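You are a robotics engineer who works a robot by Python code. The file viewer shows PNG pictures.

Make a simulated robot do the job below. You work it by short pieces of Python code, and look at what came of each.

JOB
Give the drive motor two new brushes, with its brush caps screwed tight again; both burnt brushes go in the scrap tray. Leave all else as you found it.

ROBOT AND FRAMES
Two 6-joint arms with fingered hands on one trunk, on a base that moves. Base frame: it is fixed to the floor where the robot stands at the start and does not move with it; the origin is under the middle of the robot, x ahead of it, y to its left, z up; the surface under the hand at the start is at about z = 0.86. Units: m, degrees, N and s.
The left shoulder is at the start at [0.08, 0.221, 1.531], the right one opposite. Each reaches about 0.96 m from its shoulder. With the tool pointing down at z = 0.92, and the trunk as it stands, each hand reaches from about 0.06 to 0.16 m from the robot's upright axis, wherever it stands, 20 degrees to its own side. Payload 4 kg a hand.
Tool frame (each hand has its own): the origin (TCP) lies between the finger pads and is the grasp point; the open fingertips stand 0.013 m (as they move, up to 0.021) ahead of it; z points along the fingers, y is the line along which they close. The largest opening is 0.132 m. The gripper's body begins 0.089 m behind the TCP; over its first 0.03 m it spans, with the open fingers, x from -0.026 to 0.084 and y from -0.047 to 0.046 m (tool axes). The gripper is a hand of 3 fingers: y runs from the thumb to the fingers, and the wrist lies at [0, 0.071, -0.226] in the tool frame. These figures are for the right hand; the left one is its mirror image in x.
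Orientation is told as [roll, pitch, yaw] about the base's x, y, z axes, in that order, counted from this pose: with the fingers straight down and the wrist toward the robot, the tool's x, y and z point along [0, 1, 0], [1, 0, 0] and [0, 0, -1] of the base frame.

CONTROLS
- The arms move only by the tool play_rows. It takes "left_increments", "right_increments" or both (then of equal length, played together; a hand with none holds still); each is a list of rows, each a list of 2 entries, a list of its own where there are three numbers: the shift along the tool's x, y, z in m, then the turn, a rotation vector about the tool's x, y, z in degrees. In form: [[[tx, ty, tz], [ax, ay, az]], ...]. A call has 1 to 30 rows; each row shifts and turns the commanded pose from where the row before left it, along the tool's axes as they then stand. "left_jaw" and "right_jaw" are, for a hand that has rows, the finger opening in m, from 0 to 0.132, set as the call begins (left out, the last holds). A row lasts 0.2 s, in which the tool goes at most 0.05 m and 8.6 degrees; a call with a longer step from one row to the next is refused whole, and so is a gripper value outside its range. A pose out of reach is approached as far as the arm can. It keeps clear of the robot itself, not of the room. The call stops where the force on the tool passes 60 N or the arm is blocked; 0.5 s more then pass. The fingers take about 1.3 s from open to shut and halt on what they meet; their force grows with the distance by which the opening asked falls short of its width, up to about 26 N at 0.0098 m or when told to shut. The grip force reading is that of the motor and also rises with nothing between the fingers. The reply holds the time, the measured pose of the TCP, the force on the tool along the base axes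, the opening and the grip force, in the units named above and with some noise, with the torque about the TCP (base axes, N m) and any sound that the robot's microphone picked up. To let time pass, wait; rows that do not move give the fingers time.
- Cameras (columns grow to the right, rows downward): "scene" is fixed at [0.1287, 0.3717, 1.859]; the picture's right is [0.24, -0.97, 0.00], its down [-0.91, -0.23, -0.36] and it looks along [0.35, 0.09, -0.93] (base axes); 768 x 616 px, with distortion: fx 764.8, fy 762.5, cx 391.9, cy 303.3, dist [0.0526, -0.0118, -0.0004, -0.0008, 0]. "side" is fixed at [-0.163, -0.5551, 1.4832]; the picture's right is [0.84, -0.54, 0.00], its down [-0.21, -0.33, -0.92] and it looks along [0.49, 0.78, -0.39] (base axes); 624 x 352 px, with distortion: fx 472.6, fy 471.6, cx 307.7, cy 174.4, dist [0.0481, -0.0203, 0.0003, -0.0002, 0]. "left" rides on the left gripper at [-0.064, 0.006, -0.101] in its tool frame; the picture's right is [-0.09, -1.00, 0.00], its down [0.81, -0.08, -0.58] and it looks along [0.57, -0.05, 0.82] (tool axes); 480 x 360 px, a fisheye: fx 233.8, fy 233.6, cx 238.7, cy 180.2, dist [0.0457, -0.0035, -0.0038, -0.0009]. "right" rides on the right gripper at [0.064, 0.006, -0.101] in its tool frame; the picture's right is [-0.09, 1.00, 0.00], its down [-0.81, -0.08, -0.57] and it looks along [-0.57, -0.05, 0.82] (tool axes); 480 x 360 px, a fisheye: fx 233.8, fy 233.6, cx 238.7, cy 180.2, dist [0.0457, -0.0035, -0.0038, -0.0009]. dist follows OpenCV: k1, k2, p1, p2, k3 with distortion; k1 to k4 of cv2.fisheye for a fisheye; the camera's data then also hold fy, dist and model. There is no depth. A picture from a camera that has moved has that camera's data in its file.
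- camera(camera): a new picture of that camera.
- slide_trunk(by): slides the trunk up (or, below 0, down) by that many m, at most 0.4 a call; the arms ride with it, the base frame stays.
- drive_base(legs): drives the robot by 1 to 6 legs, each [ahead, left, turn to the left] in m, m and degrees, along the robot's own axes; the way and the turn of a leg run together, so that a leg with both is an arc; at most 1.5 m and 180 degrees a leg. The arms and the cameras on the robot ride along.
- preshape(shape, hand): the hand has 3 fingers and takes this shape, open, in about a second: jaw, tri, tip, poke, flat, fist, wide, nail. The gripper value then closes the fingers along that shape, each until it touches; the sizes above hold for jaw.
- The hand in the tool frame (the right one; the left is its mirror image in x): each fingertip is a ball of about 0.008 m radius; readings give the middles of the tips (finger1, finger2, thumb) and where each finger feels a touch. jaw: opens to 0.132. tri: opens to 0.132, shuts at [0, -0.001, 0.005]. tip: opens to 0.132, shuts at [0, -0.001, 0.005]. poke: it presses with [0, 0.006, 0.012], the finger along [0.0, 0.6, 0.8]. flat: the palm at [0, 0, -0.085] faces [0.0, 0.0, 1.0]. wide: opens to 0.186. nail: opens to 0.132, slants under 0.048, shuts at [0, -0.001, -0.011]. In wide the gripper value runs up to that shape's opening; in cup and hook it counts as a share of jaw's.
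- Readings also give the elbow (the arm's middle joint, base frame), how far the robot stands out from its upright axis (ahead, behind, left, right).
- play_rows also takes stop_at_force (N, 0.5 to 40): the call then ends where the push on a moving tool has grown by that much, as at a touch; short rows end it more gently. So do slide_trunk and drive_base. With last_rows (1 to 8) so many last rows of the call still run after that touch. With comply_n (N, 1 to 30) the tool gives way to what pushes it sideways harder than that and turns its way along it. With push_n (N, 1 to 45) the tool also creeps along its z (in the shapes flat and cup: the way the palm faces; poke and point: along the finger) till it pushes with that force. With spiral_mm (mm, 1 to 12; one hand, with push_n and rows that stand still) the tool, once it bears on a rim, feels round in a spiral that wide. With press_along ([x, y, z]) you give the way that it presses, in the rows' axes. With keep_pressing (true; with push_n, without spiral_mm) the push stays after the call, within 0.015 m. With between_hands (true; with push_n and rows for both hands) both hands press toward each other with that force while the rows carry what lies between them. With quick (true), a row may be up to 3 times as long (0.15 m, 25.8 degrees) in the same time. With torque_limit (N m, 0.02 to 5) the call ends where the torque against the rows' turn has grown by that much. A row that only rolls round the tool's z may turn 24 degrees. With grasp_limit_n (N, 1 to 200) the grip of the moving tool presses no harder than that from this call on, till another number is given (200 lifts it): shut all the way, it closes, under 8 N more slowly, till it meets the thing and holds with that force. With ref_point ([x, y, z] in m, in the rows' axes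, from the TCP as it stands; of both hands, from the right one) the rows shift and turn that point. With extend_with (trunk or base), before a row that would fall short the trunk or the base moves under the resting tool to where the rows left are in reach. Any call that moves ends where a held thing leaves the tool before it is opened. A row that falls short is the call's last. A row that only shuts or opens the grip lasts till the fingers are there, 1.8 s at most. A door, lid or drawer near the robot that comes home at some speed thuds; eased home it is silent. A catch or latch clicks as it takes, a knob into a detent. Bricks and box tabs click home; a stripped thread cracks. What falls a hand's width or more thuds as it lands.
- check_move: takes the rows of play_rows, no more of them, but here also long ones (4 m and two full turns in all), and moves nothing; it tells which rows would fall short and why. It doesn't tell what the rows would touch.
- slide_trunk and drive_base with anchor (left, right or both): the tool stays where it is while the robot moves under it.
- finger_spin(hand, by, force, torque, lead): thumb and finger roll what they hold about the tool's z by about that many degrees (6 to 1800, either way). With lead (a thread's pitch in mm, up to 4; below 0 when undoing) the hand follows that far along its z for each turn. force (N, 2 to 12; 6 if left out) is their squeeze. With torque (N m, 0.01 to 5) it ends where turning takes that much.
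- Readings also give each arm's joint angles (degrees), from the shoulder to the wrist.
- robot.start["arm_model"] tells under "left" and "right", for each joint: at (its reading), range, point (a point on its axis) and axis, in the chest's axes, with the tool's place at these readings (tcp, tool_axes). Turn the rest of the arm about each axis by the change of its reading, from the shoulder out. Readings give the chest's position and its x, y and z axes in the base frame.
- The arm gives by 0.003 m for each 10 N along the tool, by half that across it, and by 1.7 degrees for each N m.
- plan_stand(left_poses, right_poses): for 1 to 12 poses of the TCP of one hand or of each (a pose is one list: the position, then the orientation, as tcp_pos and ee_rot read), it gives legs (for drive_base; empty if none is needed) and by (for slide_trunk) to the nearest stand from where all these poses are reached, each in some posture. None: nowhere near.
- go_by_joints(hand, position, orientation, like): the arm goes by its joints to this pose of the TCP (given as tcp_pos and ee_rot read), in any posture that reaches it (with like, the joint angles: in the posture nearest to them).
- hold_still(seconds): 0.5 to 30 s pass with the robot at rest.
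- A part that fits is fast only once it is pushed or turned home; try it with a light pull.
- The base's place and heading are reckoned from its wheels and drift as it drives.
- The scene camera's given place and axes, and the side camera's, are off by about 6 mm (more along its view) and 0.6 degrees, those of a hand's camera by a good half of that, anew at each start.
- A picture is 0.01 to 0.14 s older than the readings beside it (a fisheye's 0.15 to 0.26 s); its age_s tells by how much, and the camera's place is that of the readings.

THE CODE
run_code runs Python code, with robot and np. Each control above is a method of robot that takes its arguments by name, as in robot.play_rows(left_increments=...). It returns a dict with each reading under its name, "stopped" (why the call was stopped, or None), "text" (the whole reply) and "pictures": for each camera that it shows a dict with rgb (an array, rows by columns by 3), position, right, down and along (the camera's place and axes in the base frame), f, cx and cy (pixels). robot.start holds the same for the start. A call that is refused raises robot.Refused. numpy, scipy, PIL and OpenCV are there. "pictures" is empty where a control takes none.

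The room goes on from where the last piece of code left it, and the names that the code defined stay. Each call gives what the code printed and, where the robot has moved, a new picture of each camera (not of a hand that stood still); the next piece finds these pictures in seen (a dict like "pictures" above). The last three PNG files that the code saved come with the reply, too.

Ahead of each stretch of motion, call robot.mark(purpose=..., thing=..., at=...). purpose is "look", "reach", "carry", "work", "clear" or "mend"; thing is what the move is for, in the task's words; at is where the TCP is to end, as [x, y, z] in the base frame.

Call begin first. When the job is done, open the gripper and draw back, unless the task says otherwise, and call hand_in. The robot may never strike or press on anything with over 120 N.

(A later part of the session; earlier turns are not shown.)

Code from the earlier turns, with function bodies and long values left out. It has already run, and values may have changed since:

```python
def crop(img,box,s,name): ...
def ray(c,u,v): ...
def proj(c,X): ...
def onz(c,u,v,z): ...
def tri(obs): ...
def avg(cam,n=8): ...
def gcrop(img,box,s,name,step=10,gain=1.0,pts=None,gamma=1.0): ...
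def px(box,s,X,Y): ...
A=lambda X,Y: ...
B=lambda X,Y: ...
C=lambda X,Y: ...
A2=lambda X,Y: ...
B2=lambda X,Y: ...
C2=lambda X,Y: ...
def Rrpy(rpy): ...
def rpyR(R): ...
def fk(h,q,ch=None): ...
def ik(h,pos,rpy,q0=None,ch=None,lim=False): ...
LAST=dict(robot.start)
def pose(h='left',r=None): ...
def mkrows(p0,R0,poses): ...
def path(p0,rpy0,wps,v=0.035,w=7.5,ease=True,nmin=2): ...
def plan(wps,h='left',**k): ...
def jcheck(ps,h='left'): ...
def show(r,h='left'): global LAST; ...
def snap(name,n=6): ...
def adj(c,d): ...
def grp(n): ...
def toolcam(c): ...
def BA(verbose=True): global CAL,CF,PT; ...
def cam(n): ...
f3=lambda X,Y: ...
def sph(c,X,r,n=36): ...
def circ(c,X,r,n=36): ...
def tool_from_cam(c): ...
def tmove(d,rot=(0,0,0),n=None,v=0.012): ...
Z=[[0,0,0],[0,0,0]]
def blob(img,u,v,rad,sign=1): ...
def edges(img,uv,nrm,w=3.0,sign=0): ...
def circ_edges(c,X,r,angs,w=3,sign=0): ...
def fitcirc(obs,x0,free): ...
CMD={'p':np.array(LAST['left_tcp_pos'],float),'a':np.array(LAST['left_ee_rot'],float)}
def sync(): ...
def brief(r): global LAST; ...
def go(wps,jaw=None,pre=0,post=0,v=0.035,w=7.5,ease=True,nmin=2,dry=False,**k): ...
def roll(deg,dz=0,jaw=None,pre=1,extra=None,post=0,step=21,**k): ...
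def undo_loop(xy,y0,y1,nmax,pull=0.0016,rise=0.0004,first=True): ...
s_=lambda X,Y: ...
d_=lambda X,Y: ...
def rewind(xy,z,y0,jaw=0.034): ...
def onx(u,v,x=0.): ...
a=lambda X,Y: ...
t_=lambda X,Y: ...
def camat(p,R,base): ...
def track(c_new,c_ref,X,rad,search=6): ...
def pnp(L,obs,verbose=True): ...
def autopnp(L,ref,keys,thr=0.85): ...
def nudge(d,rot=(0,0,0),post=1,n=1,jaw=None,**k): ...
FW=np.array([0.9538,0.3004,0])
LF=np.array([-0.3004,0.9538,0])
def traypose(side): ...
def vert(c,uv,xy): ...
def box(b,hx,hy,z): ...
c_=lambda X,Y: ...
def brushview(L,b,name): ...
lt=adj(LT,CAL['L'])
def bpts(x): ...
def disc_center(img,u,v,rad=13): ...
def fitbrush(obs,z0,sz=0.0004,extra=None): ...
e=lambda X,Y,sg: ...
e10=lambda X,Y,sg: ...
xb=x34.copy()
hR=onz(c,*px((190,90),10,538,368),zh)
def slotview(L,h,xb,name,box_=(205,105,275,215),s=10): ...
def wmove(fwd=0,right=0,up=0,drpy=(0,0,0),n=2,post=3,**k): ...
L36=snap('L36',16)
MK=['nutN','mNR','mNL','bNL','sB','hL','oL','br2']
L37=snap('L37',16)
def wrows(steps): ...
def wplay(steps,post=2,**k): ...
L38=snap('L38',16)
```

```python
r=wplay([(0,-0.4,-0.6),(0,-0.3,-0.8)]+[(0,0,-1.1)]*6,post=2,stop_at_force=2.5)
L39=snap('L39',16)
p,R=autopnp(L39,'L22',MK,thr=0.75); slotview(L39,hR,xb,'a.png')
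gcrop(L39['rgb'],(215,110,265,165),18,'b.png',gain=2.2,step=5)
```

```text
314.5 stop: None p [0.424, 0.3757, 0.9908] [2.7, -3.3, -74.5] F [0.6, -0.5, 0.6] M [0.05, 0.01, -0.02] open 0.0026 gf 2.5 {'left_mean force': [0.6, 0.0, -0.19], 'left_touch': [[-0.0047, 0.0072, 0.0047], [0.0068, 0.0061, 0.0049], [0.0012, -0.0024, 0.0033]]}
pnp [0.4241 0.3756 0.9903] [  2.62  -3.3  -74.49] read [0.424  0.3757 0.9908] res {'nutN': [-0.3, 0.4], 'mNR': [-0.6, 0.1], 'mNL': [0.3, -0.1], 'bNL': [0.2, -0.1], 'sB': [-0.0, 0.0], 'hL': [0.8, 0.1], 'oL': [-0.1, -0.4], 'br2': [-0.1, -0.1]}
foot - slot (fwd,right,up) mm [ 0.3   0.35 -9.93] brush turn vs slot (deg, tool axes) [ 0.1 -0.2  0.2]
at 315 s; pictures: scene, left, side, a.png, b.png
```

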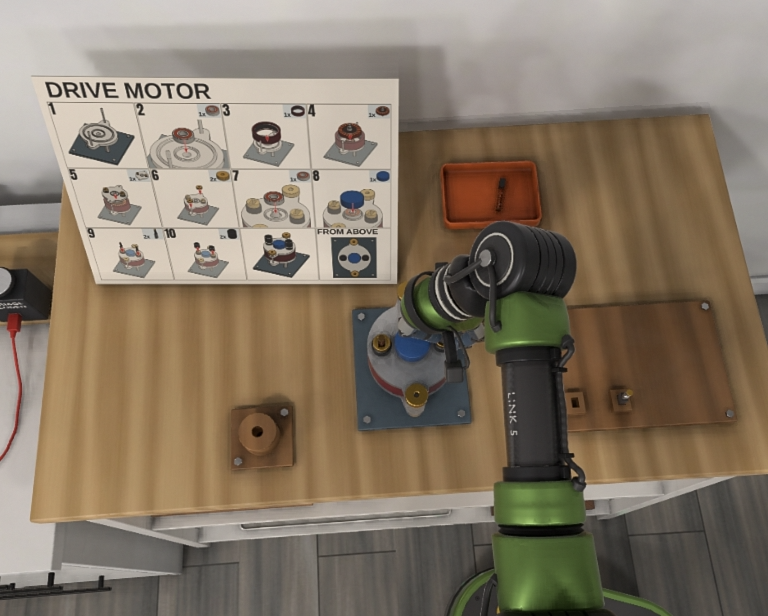

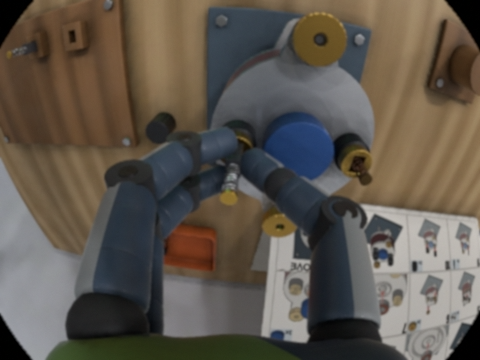

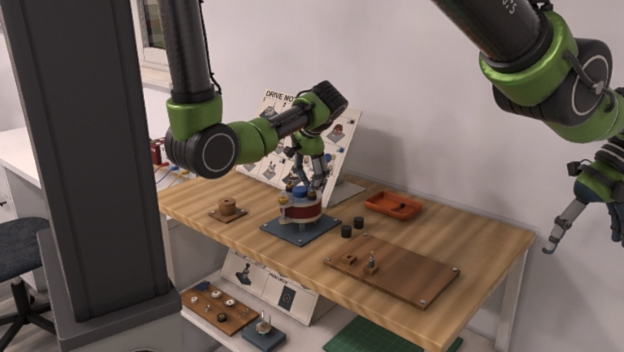

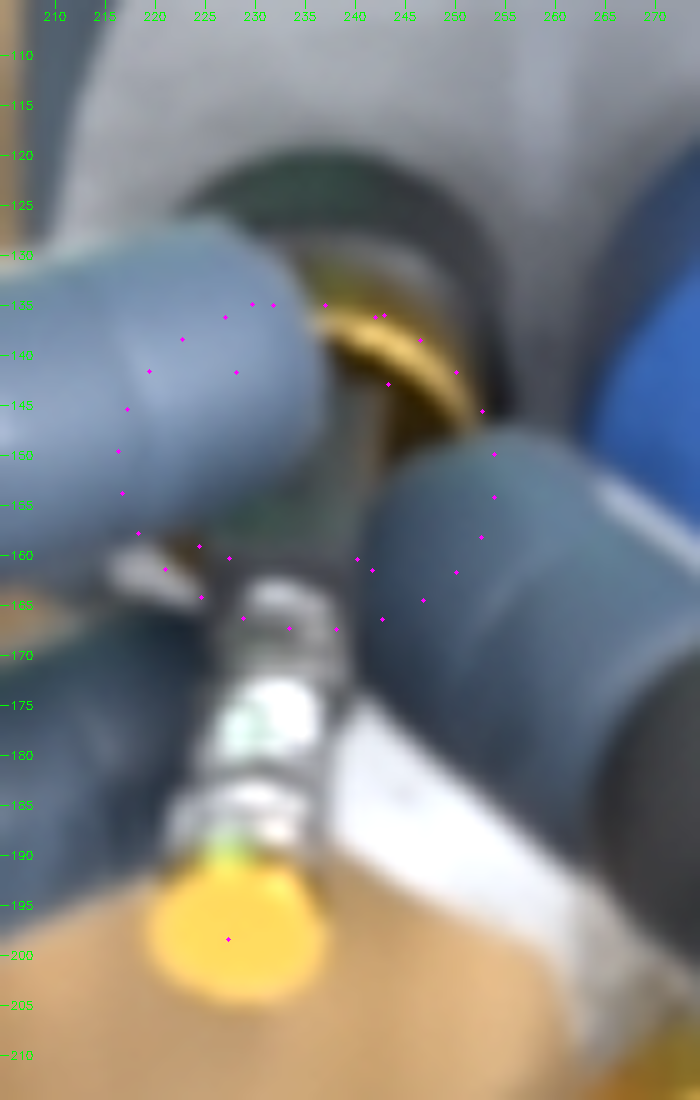

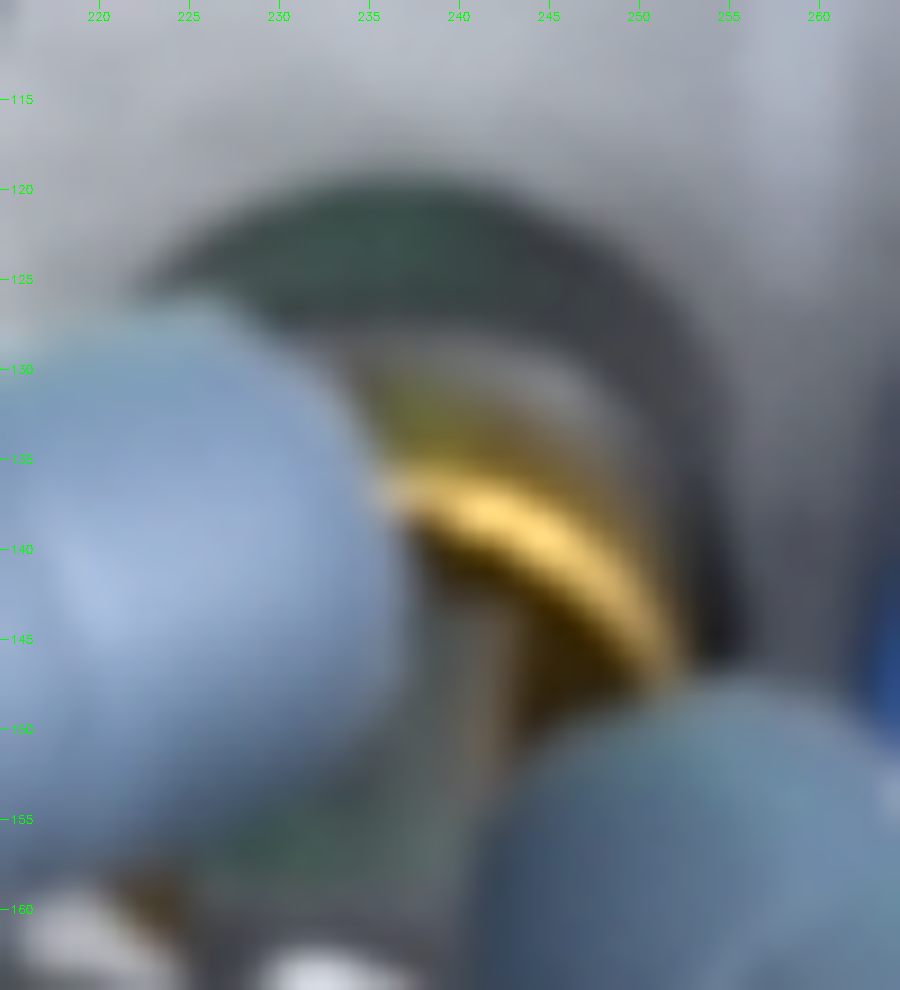

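```python
r=wplay([(0,0,-0.9)]*2,post=0,stop_at_force=2.5)
robot.mark(purpose='clear',thing='first new brush',at=[0.424,0.376,1.015])
r=brief(robot.play_rows(left_increments=[Z,Z,Z],left_jaw=0.017))
L40=snap('L40',10)
p,R=autopnp(L40,'L22',MK,thr=0.75); c=L40['cam']
gcrop(L40['rgb'],(195,105,285,215),9,'a.png',gain=1.8,step=5,pts=np.vstack([circ(c,hR,0.011,24),circ(c,np.r_[hR[:2],0.988],0.004,12)]))
D=avg('side',8); gcrop(D['rgb'],(275,160,335,210),16,'c.png',gain=1.6)
```

```text
315.3 stop: None p [0.4247, 0.3755, 0.9888] [2.7, -3.3, -74.5] F [0.6, -1.0, 0.1] M [-0.01, 0.01, 0.03] open 0.0026 gf 2.8 {'left_touch': [[-0.0048, 0.0075, 0.0048], [0.0065, 0.0057, 0.0048], [0.0004, -0.002, 0.0044]]}
316.8 stop: None p [0.4246, 0.3756, 0.9887] [2.7, -3.3, -74.5] F [0.1, 0.2, -0.1] M [0.01, 0.02, -0.02] open 0.0157 gf 0.0 {'left_mean force': [-0.14, -0.29, -0.14]}
pnp [0.4244 0.3757 0.9886] [  2.63  -3.28 -74.46] read [0.4246 0.3756 0.9887] res {'nutN': [-0.2, 0.3], 'mNR': [-0.1, 0.2], 'mNL': [0.4, -0.1], 'bNL': [-0.1, 0.1], 'sB': [0.0, -0.0], 'hL': [0.7, 0.1], 'oL': [-0.2, -0.4], 'br2': [-0.1, -0.3]}
at 317 s; pictures: scene, left, side, a.png, c.png
```

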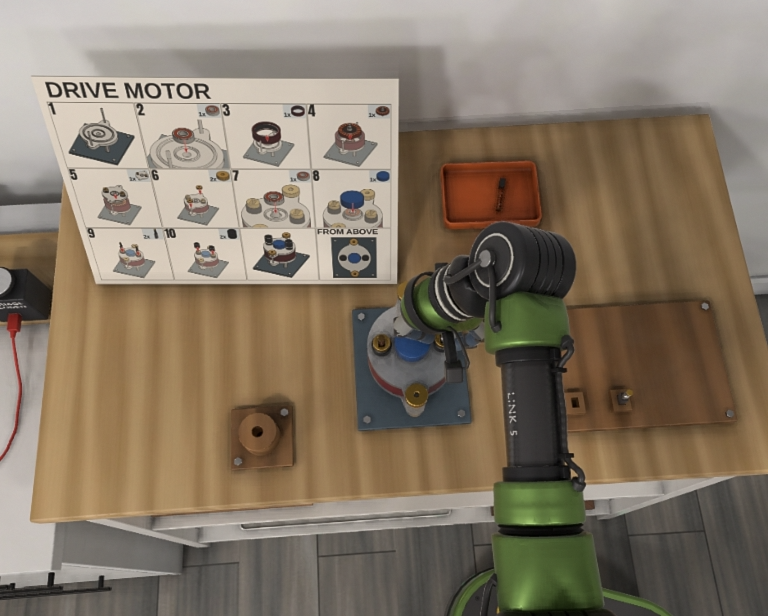

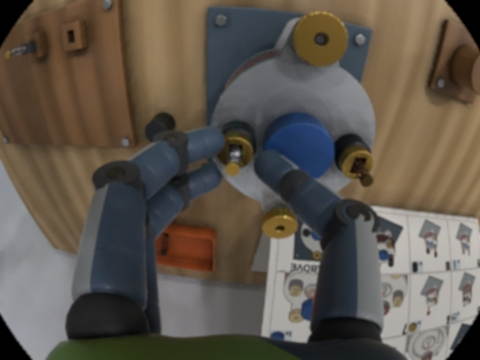

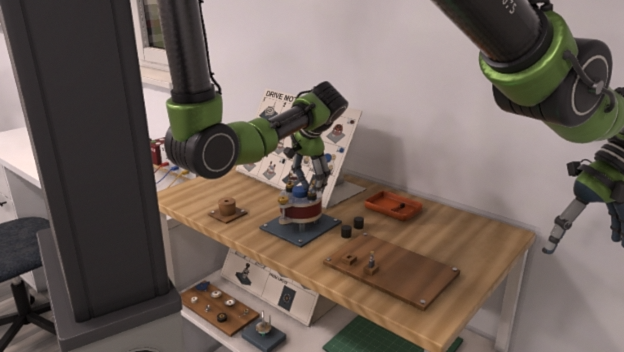

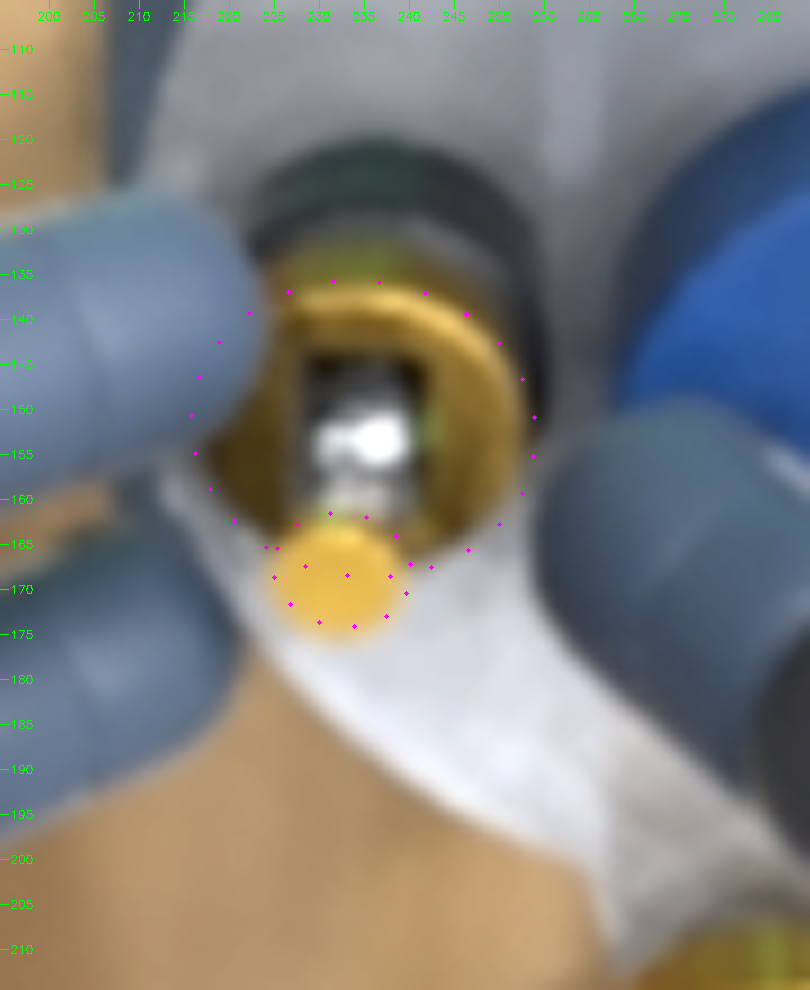

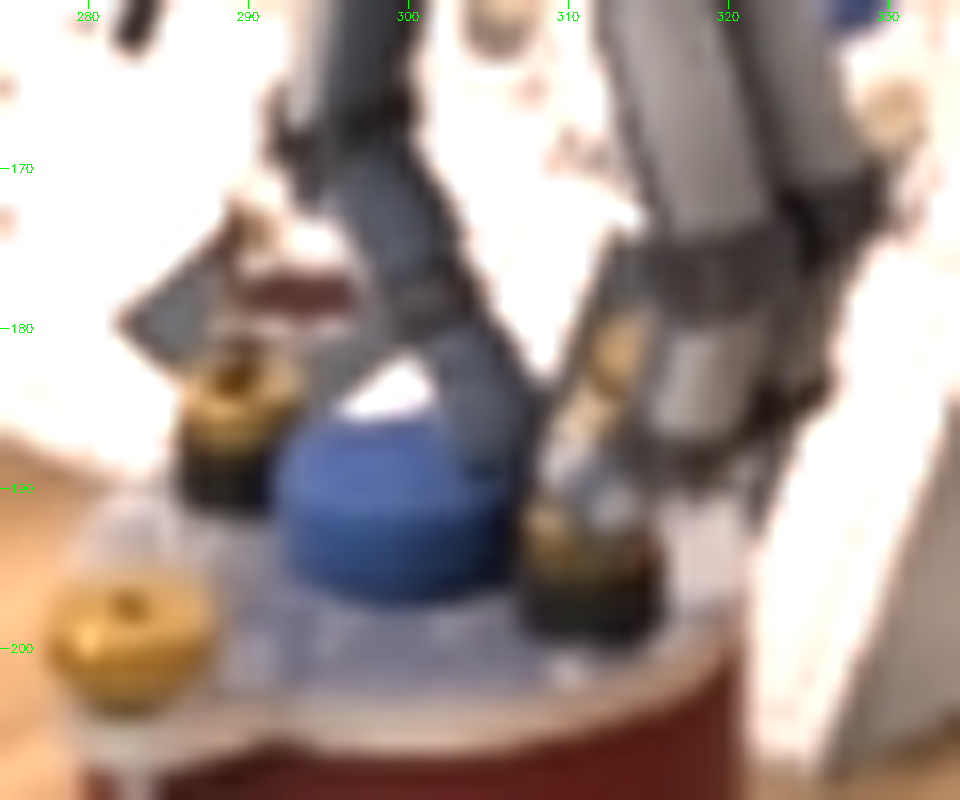

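```python
print(CMD)
Rl=Rrpy([0,0,-78]); oL=PT['oL']; pL=np.r_[oL[:2],0.9888]+0.0062*Rl[:,0]; print(pL)
robot.mark(purpose='reach',thing='burnt brush in the left holder',at=pL.tolist())
p0=CMD['p'].copy(); mid=(p0+pL)/2
wps=[(p0+[0,0,0.017],[1.5,-2,-75]),([*mid[:2],1.017],[0,0,-77]),([*pL[:2],1.007],[0,0,-78]),(pL+[0,0,0.0003],[0,0,-78])]
r=go(wps,v=0.013,post=3)
L41=snap('L41',10)
p,R=autopnp(L41,'L6',['nutN','mNR','mNL','sB','sH','bFL'],thr=0.75)
print('oL in tool',R.T@(oL-p),'neck',R.T@(PT['hL']-p))
gcrop(L41['rgb'],(190,100,290,200),10,'c.png',gain=1.8,pts=np.vstack([circ(lt,[-0.0062,0,0.001],0.00375,16),circ(L41['cam'],PT['hL'],0.011,30)]))
```

```text
{'p': array([0.425 , 0.3761, 0.9879]), 'a': array([  2.8658,  -3.4086, -74.5861])}
[0.4097 0.4471 0.9888]
319.7 stop: None p [0.4108, 0.4458, 0.99] [0.1, -0.2, -77.7] F [-0.3, 0.5, 1.6] M [0.05, -0.02, -0.02] open 0.0157 gf 0.1 {'left_mean force': [-0.18, -0.12, -0.09]}
pnp [0.409  0.445  0.9897] [ -0.    -0.25 -77.78] read [0.4108 0.4458 0.99  ] res {'nutN': [0.1, 0.0], 'mNR': [-0.2, -0.2], 'mNL': [-0.1, -0.2], 'sB': [-0.2, 0.5], 'sH': [0.2, -0.1], 'bFL': [0.2, 0.0]}
oL in tool [-0.0051 -0.002   0.0022] neck [-0.0057 -0.0019  0.0171]
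at 320 s; pictures: scene, left, side, c.png
```

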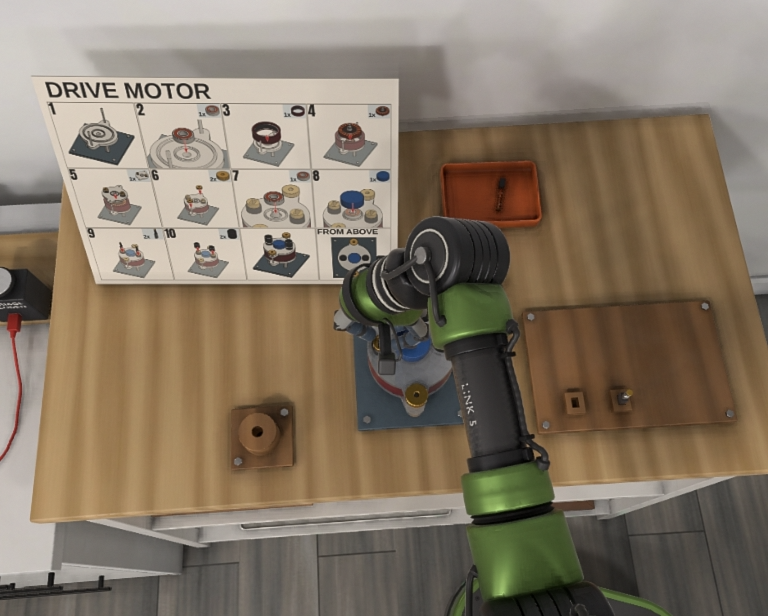

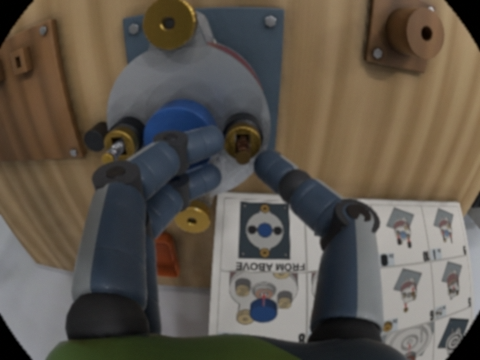

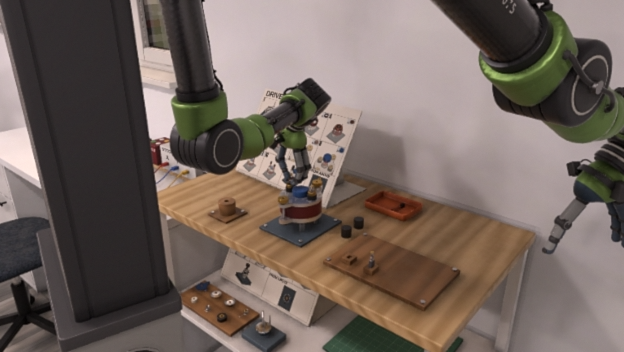

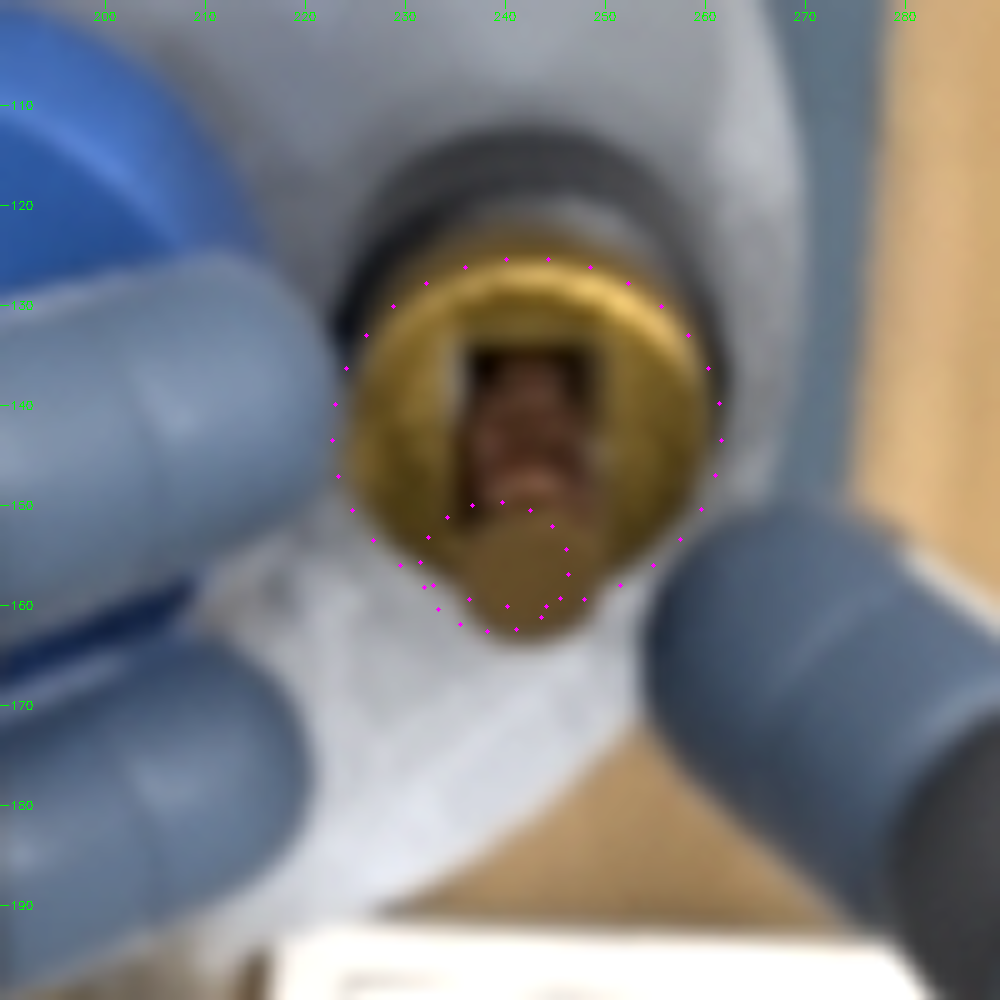

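```python
r=nudge([0.0010,-0.0019,0.0007],post=2)
r=brief(robot.play_rows(left_increments=[Z,Z,Z],left_jaw=0.0,grasp_limit_n=6)); print(r['left_fingertips'])
L42=snap('L42',8)
gcrop(L42['rgb'],(190,100,290,200),10,'c.png',gain=1.8,pts=np.vstack([circ(lt,[-0.0062,0,0.0],0.00375,16)]))
t=r.get('left_touch'); ok=t and t[0] is not None and t[2] is not None and t[0][2]<0.01 and t[2][2]<0.01
print('grip ok',ok)
if ok:
    robot.mark(purpose='carry',thing='burnt brush from the left holder',at=traypose(0.028).tolist())
    r=wplay([(0,0,2)]*2+[(0,0,4.2)]*10,post=0,stop_at_force=8)
    L43=snap('L43',8); gcrop(L43['rgb'],(190,80,290,190),9,'a.png',gain=2.0)
```

```text
320.4 stop: None p [0.4083, 0.4477, 0.9894] [0.1, -0.2, -77.7] F [0.5, 0.4, 0.2] M [0.02, 0.04, 0.01] open 0.0157 gf 0.0 {'left_mean force': [0.05, 0.04, 0.15]}
321.9 stop: None p [0.4083, 0.4475, 0.9896] [0.2, -0.2, -77.7] F [-0.6, 0.2, 0.0] M [-0.02, -0.01, 0.06] open 0.0001 gf 4.7 {'left_mean force': [-0.25, 0.03, 0.2], 'left_touch': [[-0.0084, 0.003, 0.006], None, [-0.0012, -0.0017, 0.0047]]}
[[-0.0123, 0.0067, 0.006], [0.0123, 0.0036, 0.0051], [0.0003, -0.0062, 0.0037]]
grip ok True
324.9 stop: None p [0.4093, 0.4484, 1.0347] [0.2, -0.2, -77.7] F [-0.1, -0.5, 0.3] M [-0.03, -0.04, 0.01] open 0.0001 gf 6.4 {'heard': 'thud'}
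at 325 s; pictures: scene, left, side, c.png, a.png
```

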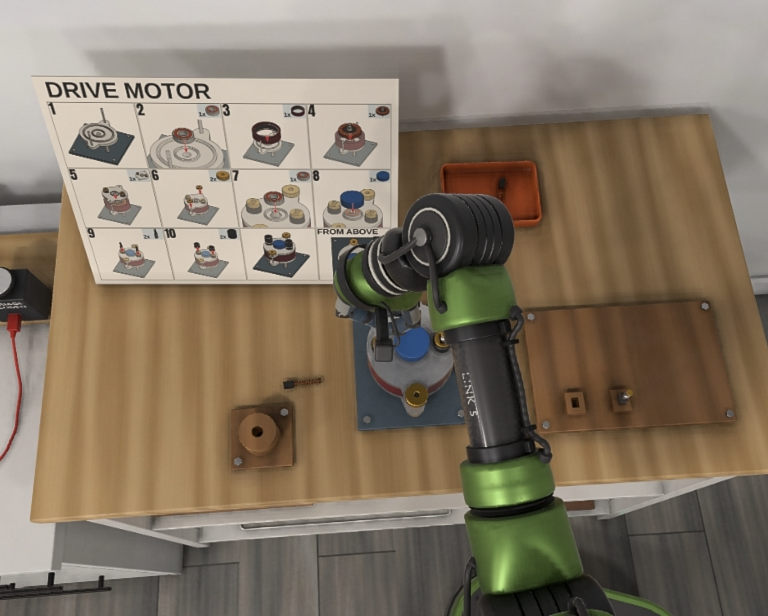

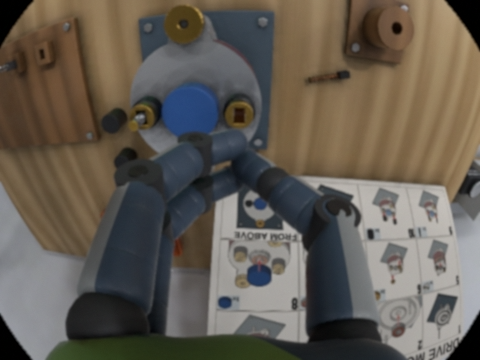

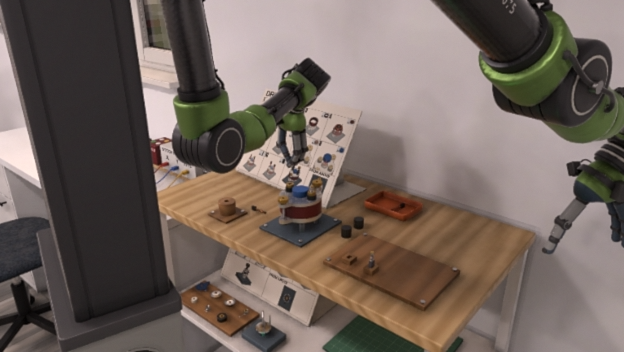

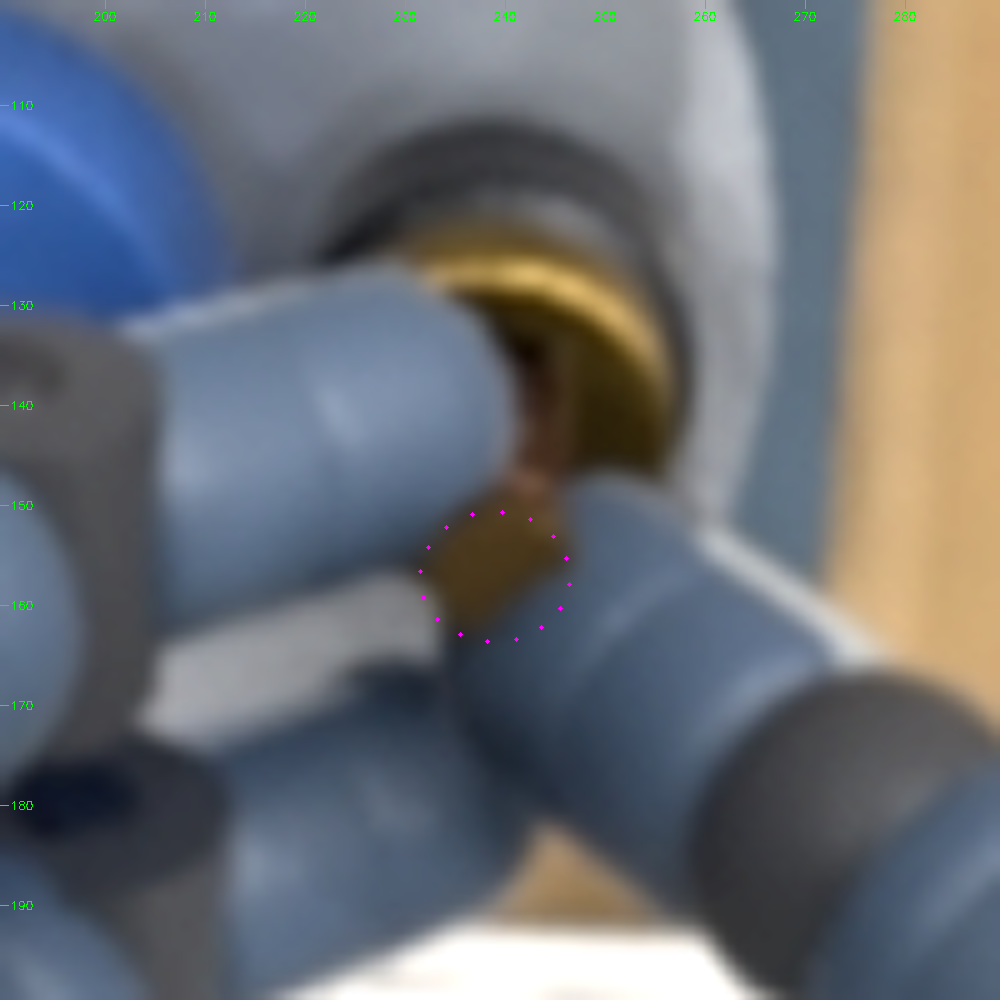

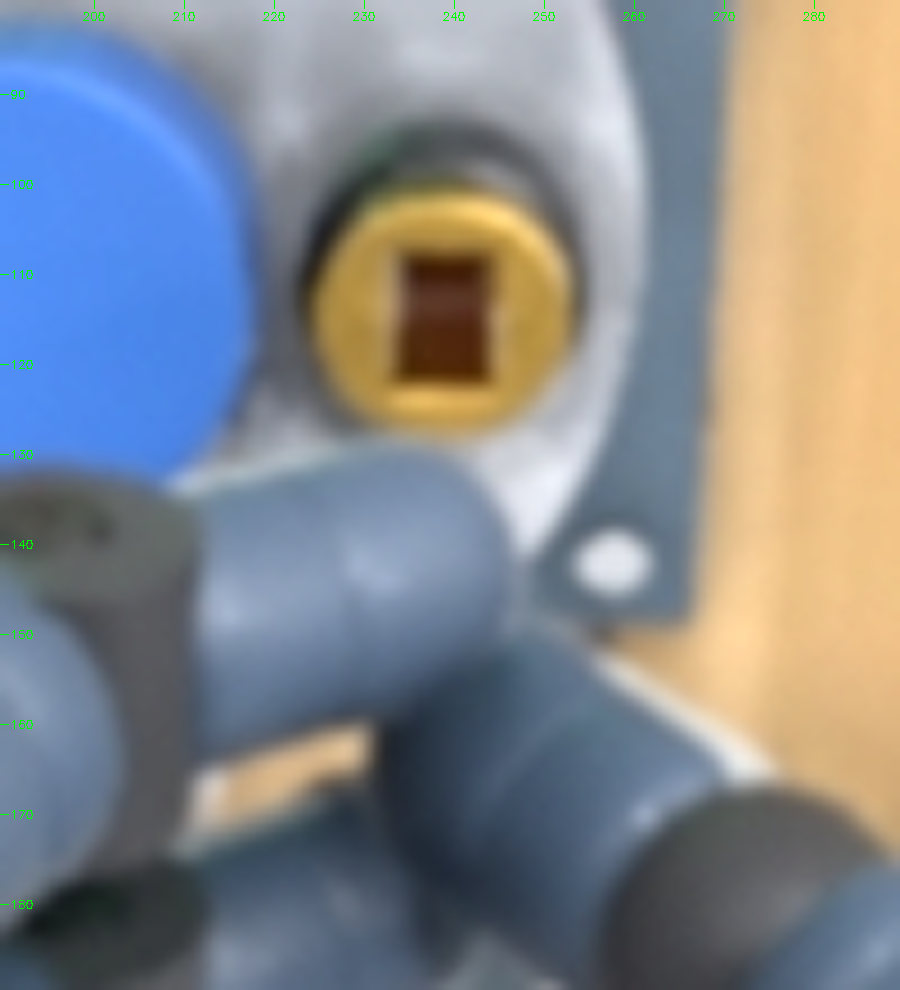

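```python
L43=snap('L43',12); S4=avg('scene',12); D4=avg('side',12)
p,R=autopnp(L43,'L6',['nutN','mNR','mNL','sB','sH','bFL'],thr=0.7)
gcrop(L43['rgb'],(295,50,365,100),16,'a.png',gain=1.5,step=5)
gcrop(S4['rgb'],(270,360,340,410),16,'b.png',gain=1.5,step=5)
gcrop(D4['rgb'],(235,190,285,225),22,'c.png',gain=1.5,step=5)
```

```text
pnp [0.4093 0.4479 1.0356] [  0.14  -0.2  -77.74] read [0.4093 0.4484 1.0347] res {'nutN': [-0.1, 0.0], 'mNR': [-0.0, -0.3], 'mNL': [0.1, -0.2], 'sB': [-0.1, 0.2], 'sH': [-0.0, 0.0], 'bFL': [0.1, 0.2]}
at 325 s; pictures: a.png, b.png, c.png
```

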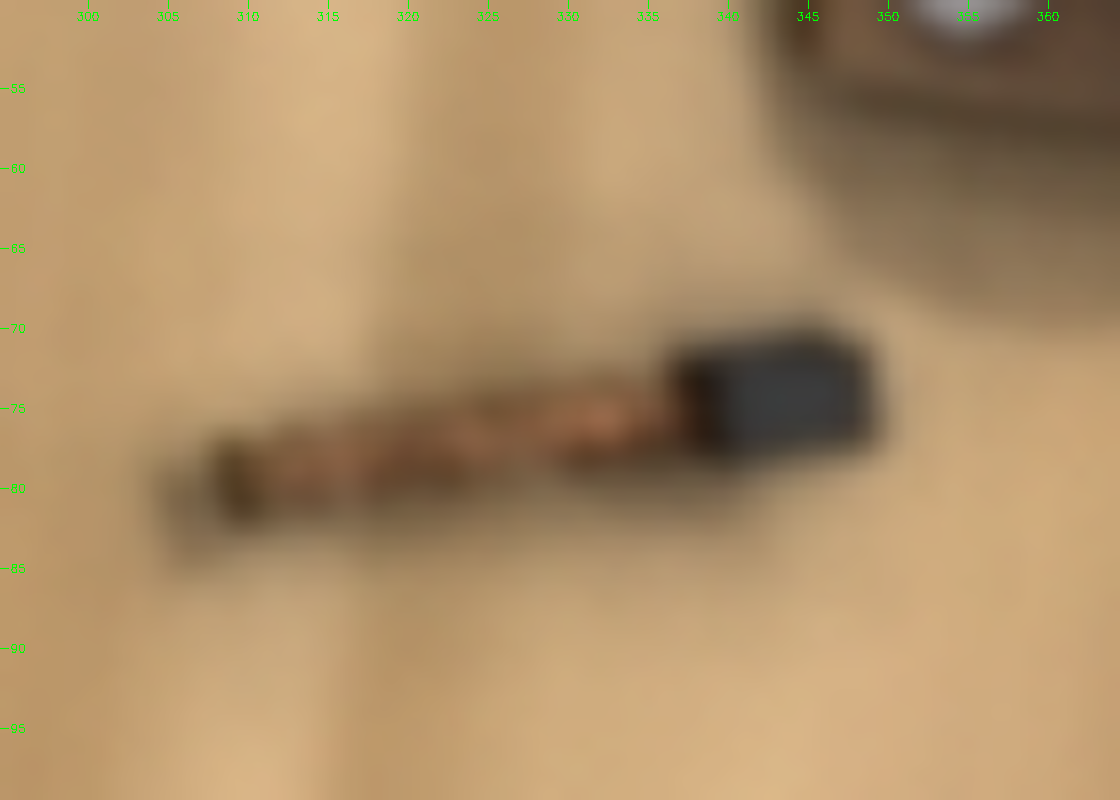

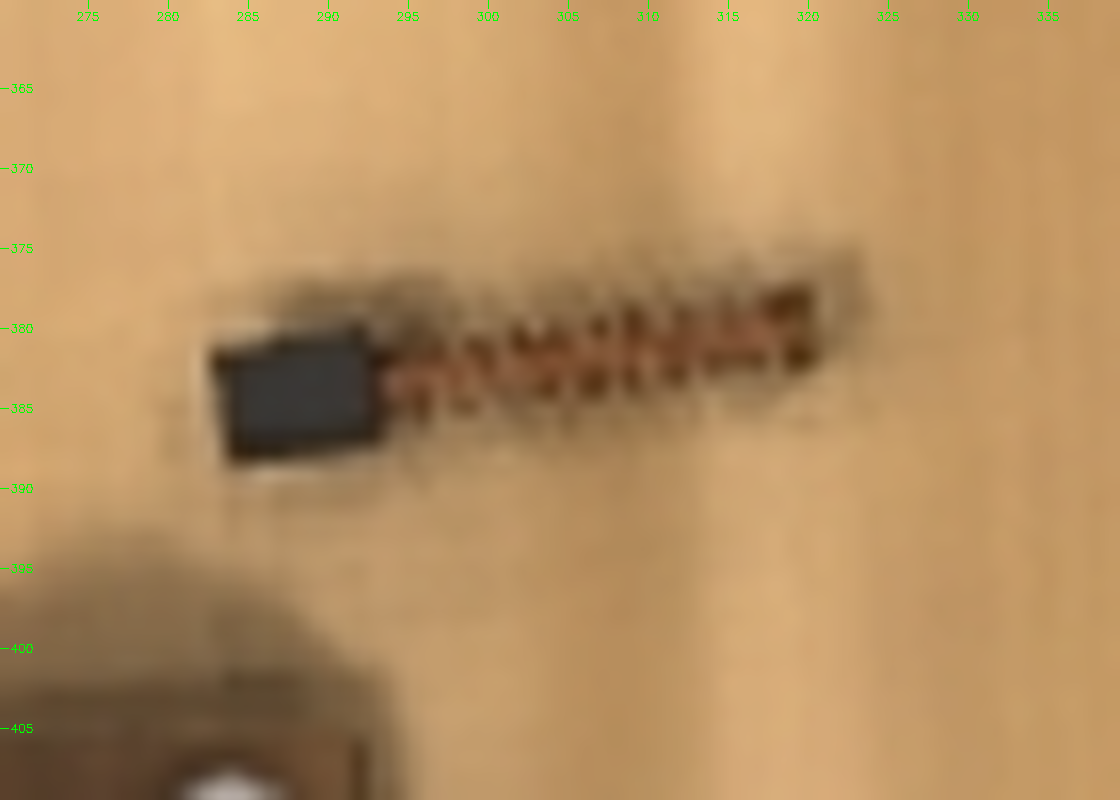

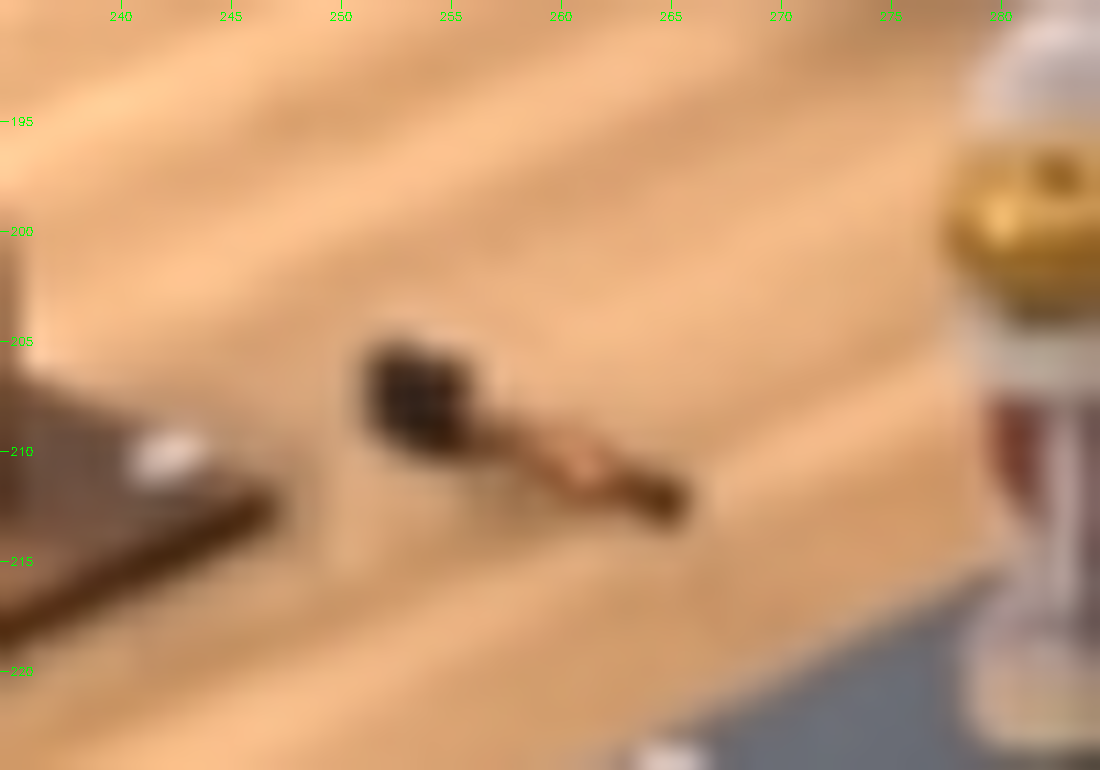

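```python
a=lambda X,Y:px((295,50),16,X,Y); b=lambda X,Y:px((270,360),16,X,Y); d_=lambda X,Y:px((235,190),22,X,Y)
cS=cam('S0'); cD=cam('D0'); cL=L43['cam']
E1,e=tri([(cL,*a(232,482)),(cS,*b(800,328)),(cD,*d_(670,503))]); print('disc',E1,e)
E2,e=tri([(cL,*a(775,398)),(cS,*b(298,395)),(cD,*d_(415,400))]); print('block mid',E2,e)
ax=E2-E1; print(np.linalg.norm(ax),np.degrees(np.arctan2(ax[1],ax[0])))
q=np.array([onz(cS,*b(*u),0.868) for u in [(210,345),(228,468),(385,442),(366,323)]]); print(q,np.linalg.norm(q[0]-q[1]),np.linalg.norm(q[1]-q[2]))
ch=np.array(LAST['chest position']); G=(E1+E2)/2; MC=(PT['nutN']+PT['nutF'])/2
for yaw in [-157,-140,-125,-110,-67,-20,0,10,23]:
    for z in [0.856,0.93]:
        qq,e=ik('left',np.r_[G[:2],z],[0,0,yaw],LAST['left_joint angles'],ch); R=Rrpy([0,0,yaw]); ce=G+R@[-0.084,0.006,0]
        print(yaw,z,qq,e,'cam-motor',round(np.linalg.norm((ce-MC)[:2])-0.054,3),'cam-holder',round(np.linalg.norm((ce-PT['hL'])[:2])-0.013,3))
```

```text
disc [0.3674 0.5228 0.8608] [0.0027, 0.0018, 0.0011]
block mid [0.348  0.5594 0.8654] [0.0022, 0.0019, 0.0004]
0.041669658994273426 117.86368152515395
[[0.3508 0.569  0.868 ]
 [0.341  0.5645 0.868 ]
 [0.3462 0.5525 0.868 ]
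 [0.3557 0.5569 0.868 ]] 0.010748394795628252 0.013111483745392854
-157 0.856 [  54.4    0.8    0.    74.3   29.2  -43.4 -227.1] 0.0 cam-motor 0.174 cam-holder 0.177
-157 0.93 [  54.4   -2.2    0.    90.4   24.1  -55.1 -219.4] 0.0 cam-motor 0.174 cam-holder 0.177
-140 0.856 [  51.3   -0.4    0.    75.7   12.2  -36.5 -198.6] 0.0 cam-motor 0.17 cam-holder 0.175
-140 0.93 [  51.3   -3.4    0.    91.6    9.6  -49.2 -195. ] 0.0 cam-motor 0.17 cam-holder 0.175
-125 0.856 [  48.3   -0.5    0.    75.8   -7.4  -35.7 -168.9] 0.0 cam-motor 0.164 cam-holder 0.169
-125 0.93 [  48.3   -3.5    0.    91.8   -5.7  -48.6 -171.1] 0.0 cam-motor 0.164 cam-holder 0.169
-110 0.856 [  45.5    0.3    0.    74.9  -24.3  -40.4 -141.8] 0.0 cam-motor 0.154 cam-holder 0.16
-110 0.93 [  45.5   -2.7    0.    91.   -19.6  -52.6 -148.5] 0.0 cam-motor 0.154 cam-holder 0.16
-67 0.856 [ 40.3   6.7   0.   67.3 -41.9 -66.7 -92.6] 0.0 cam-motor 0.108 cam-holder 0.12
-67 0.93 [  40.3    3.3    0.    84.2  -39.   -77.  -101.8] 0.0 cam-motor 0.108 cam-holder 0.12
-20 0.856 [ 41.1  17.2   0.   53.  -34.3 -91.9 -55.5] 0.0 cam-motor 0.041 cam-holder 0.057
-20 0.93 [  41.1   12.5    0.    72.6  -35.5 -104.1  -64.1] 0.0 cam-motor 0.041 cam-holder 0.057
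0 0.856 [ 42.9  21.5   0.   46.5 -26.3 -98.5 -39.7] 0.0 cam-motor 0.016 cam-holder 0.028
0 0.93 [  42.9   15.9    0.    67.9  -28.3 -112.7  -47.2] 0.0 cam-motor 0.016 cam-holder 0.028
10 0.856 [  44.1   23.4    0.    43.5  -21.5 -100.8  -31.6] 0.0 cam-motor 0.008 cam-holder 0.015
10 0.93 [  44.1   17.3    0.    65.9  -23.6 -116.   -38.2] 0.0 cam-motor 0.008 cam-holder 0.015
23 0.856 [  45.7   25.4    0.    40.2  -14.8 -102.8  -21.2] 0.0 cam-motor 0.006 cam-holder 0.009
23 0.93 [  45.7   18.7    0.    63.9  -16.6 -119.3  -26.1] 0.0 cam-motor 0.006 cam-holder 0.009
at 325 s; pictures: none, as the robot has not moved
```

```python
AXB=(E1-E2)[:2]/np.linalg.norm((E1-E2)[:2]); Gp=E2[:2]+0.0215*AXB; print(Gp)
robot.mark(purpose='mend',thing='fallen burnt brush',at=[*Gp,0.858])
r=brief(robot.preshape(shape='nail',hand='left')); print(r['left_fingertips'])
wps=[([0.385,0.50,1.02],[0,0,-98]),([*(Gp+[0.002,-0.003]),0.955],[0,0,-120]),([*Gp,0.885],[0,0,-124.5])]
r=go(wps,v=0.028,jaw=0.028,post=3); print(r['left_fingertips'],r['left_joint angles'])
L44=snap('L44',10)
gcrop(L44['rgb'],(0,0,480,360),3,'a.png',step=20,gain=1.2,pts=proj(camat(*pose(),L44),np.array(list(PT.values())+[E1,E2])))
gcrop(L44['rgb'],(170,90,310,210),8,'b.png',gain=1.5)
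D=avg('side',8); gcrop(D['rgb'],(225,170,290,225),16,'c.png',gain=1.5)
```

```text
[0.3581 0.5404]
326.2 stop: None p [0.4092, 0.4484, 1.0346] [0.2, -0.2, -77.7] F [0.6, -0.4, 0.4] M [-0.01, 0.02, -0.04] open 0.1315 gf 0.0 {}
[[-0.013, 0.0679, 0.0082], [0.0114, 0.07, 0.0071], [0.0, -0.0723, 0.0061]]
329.2 stop: None p [0.3553, 0.5397, 0.8809] [0.2, 0.0, -124.1] F [0.1, -0.4, 0.1] M [-0.01, -0.01, 0.0] open 0.029 gf 0.1 {'left_mean force': [-0.22, 0.14, -0.07]}
[[-0.0118, 0.022, -0.0111], [0.0118, 0.0227, -0.0107], [-0.0001, -0.0236, -0.0124]] [48.2, -3.0, 0.0, 83.3, -7.1, -40.6, -168.6]
at 329 s; pictures: scene, left, side, a.png, b.png, c.png
```

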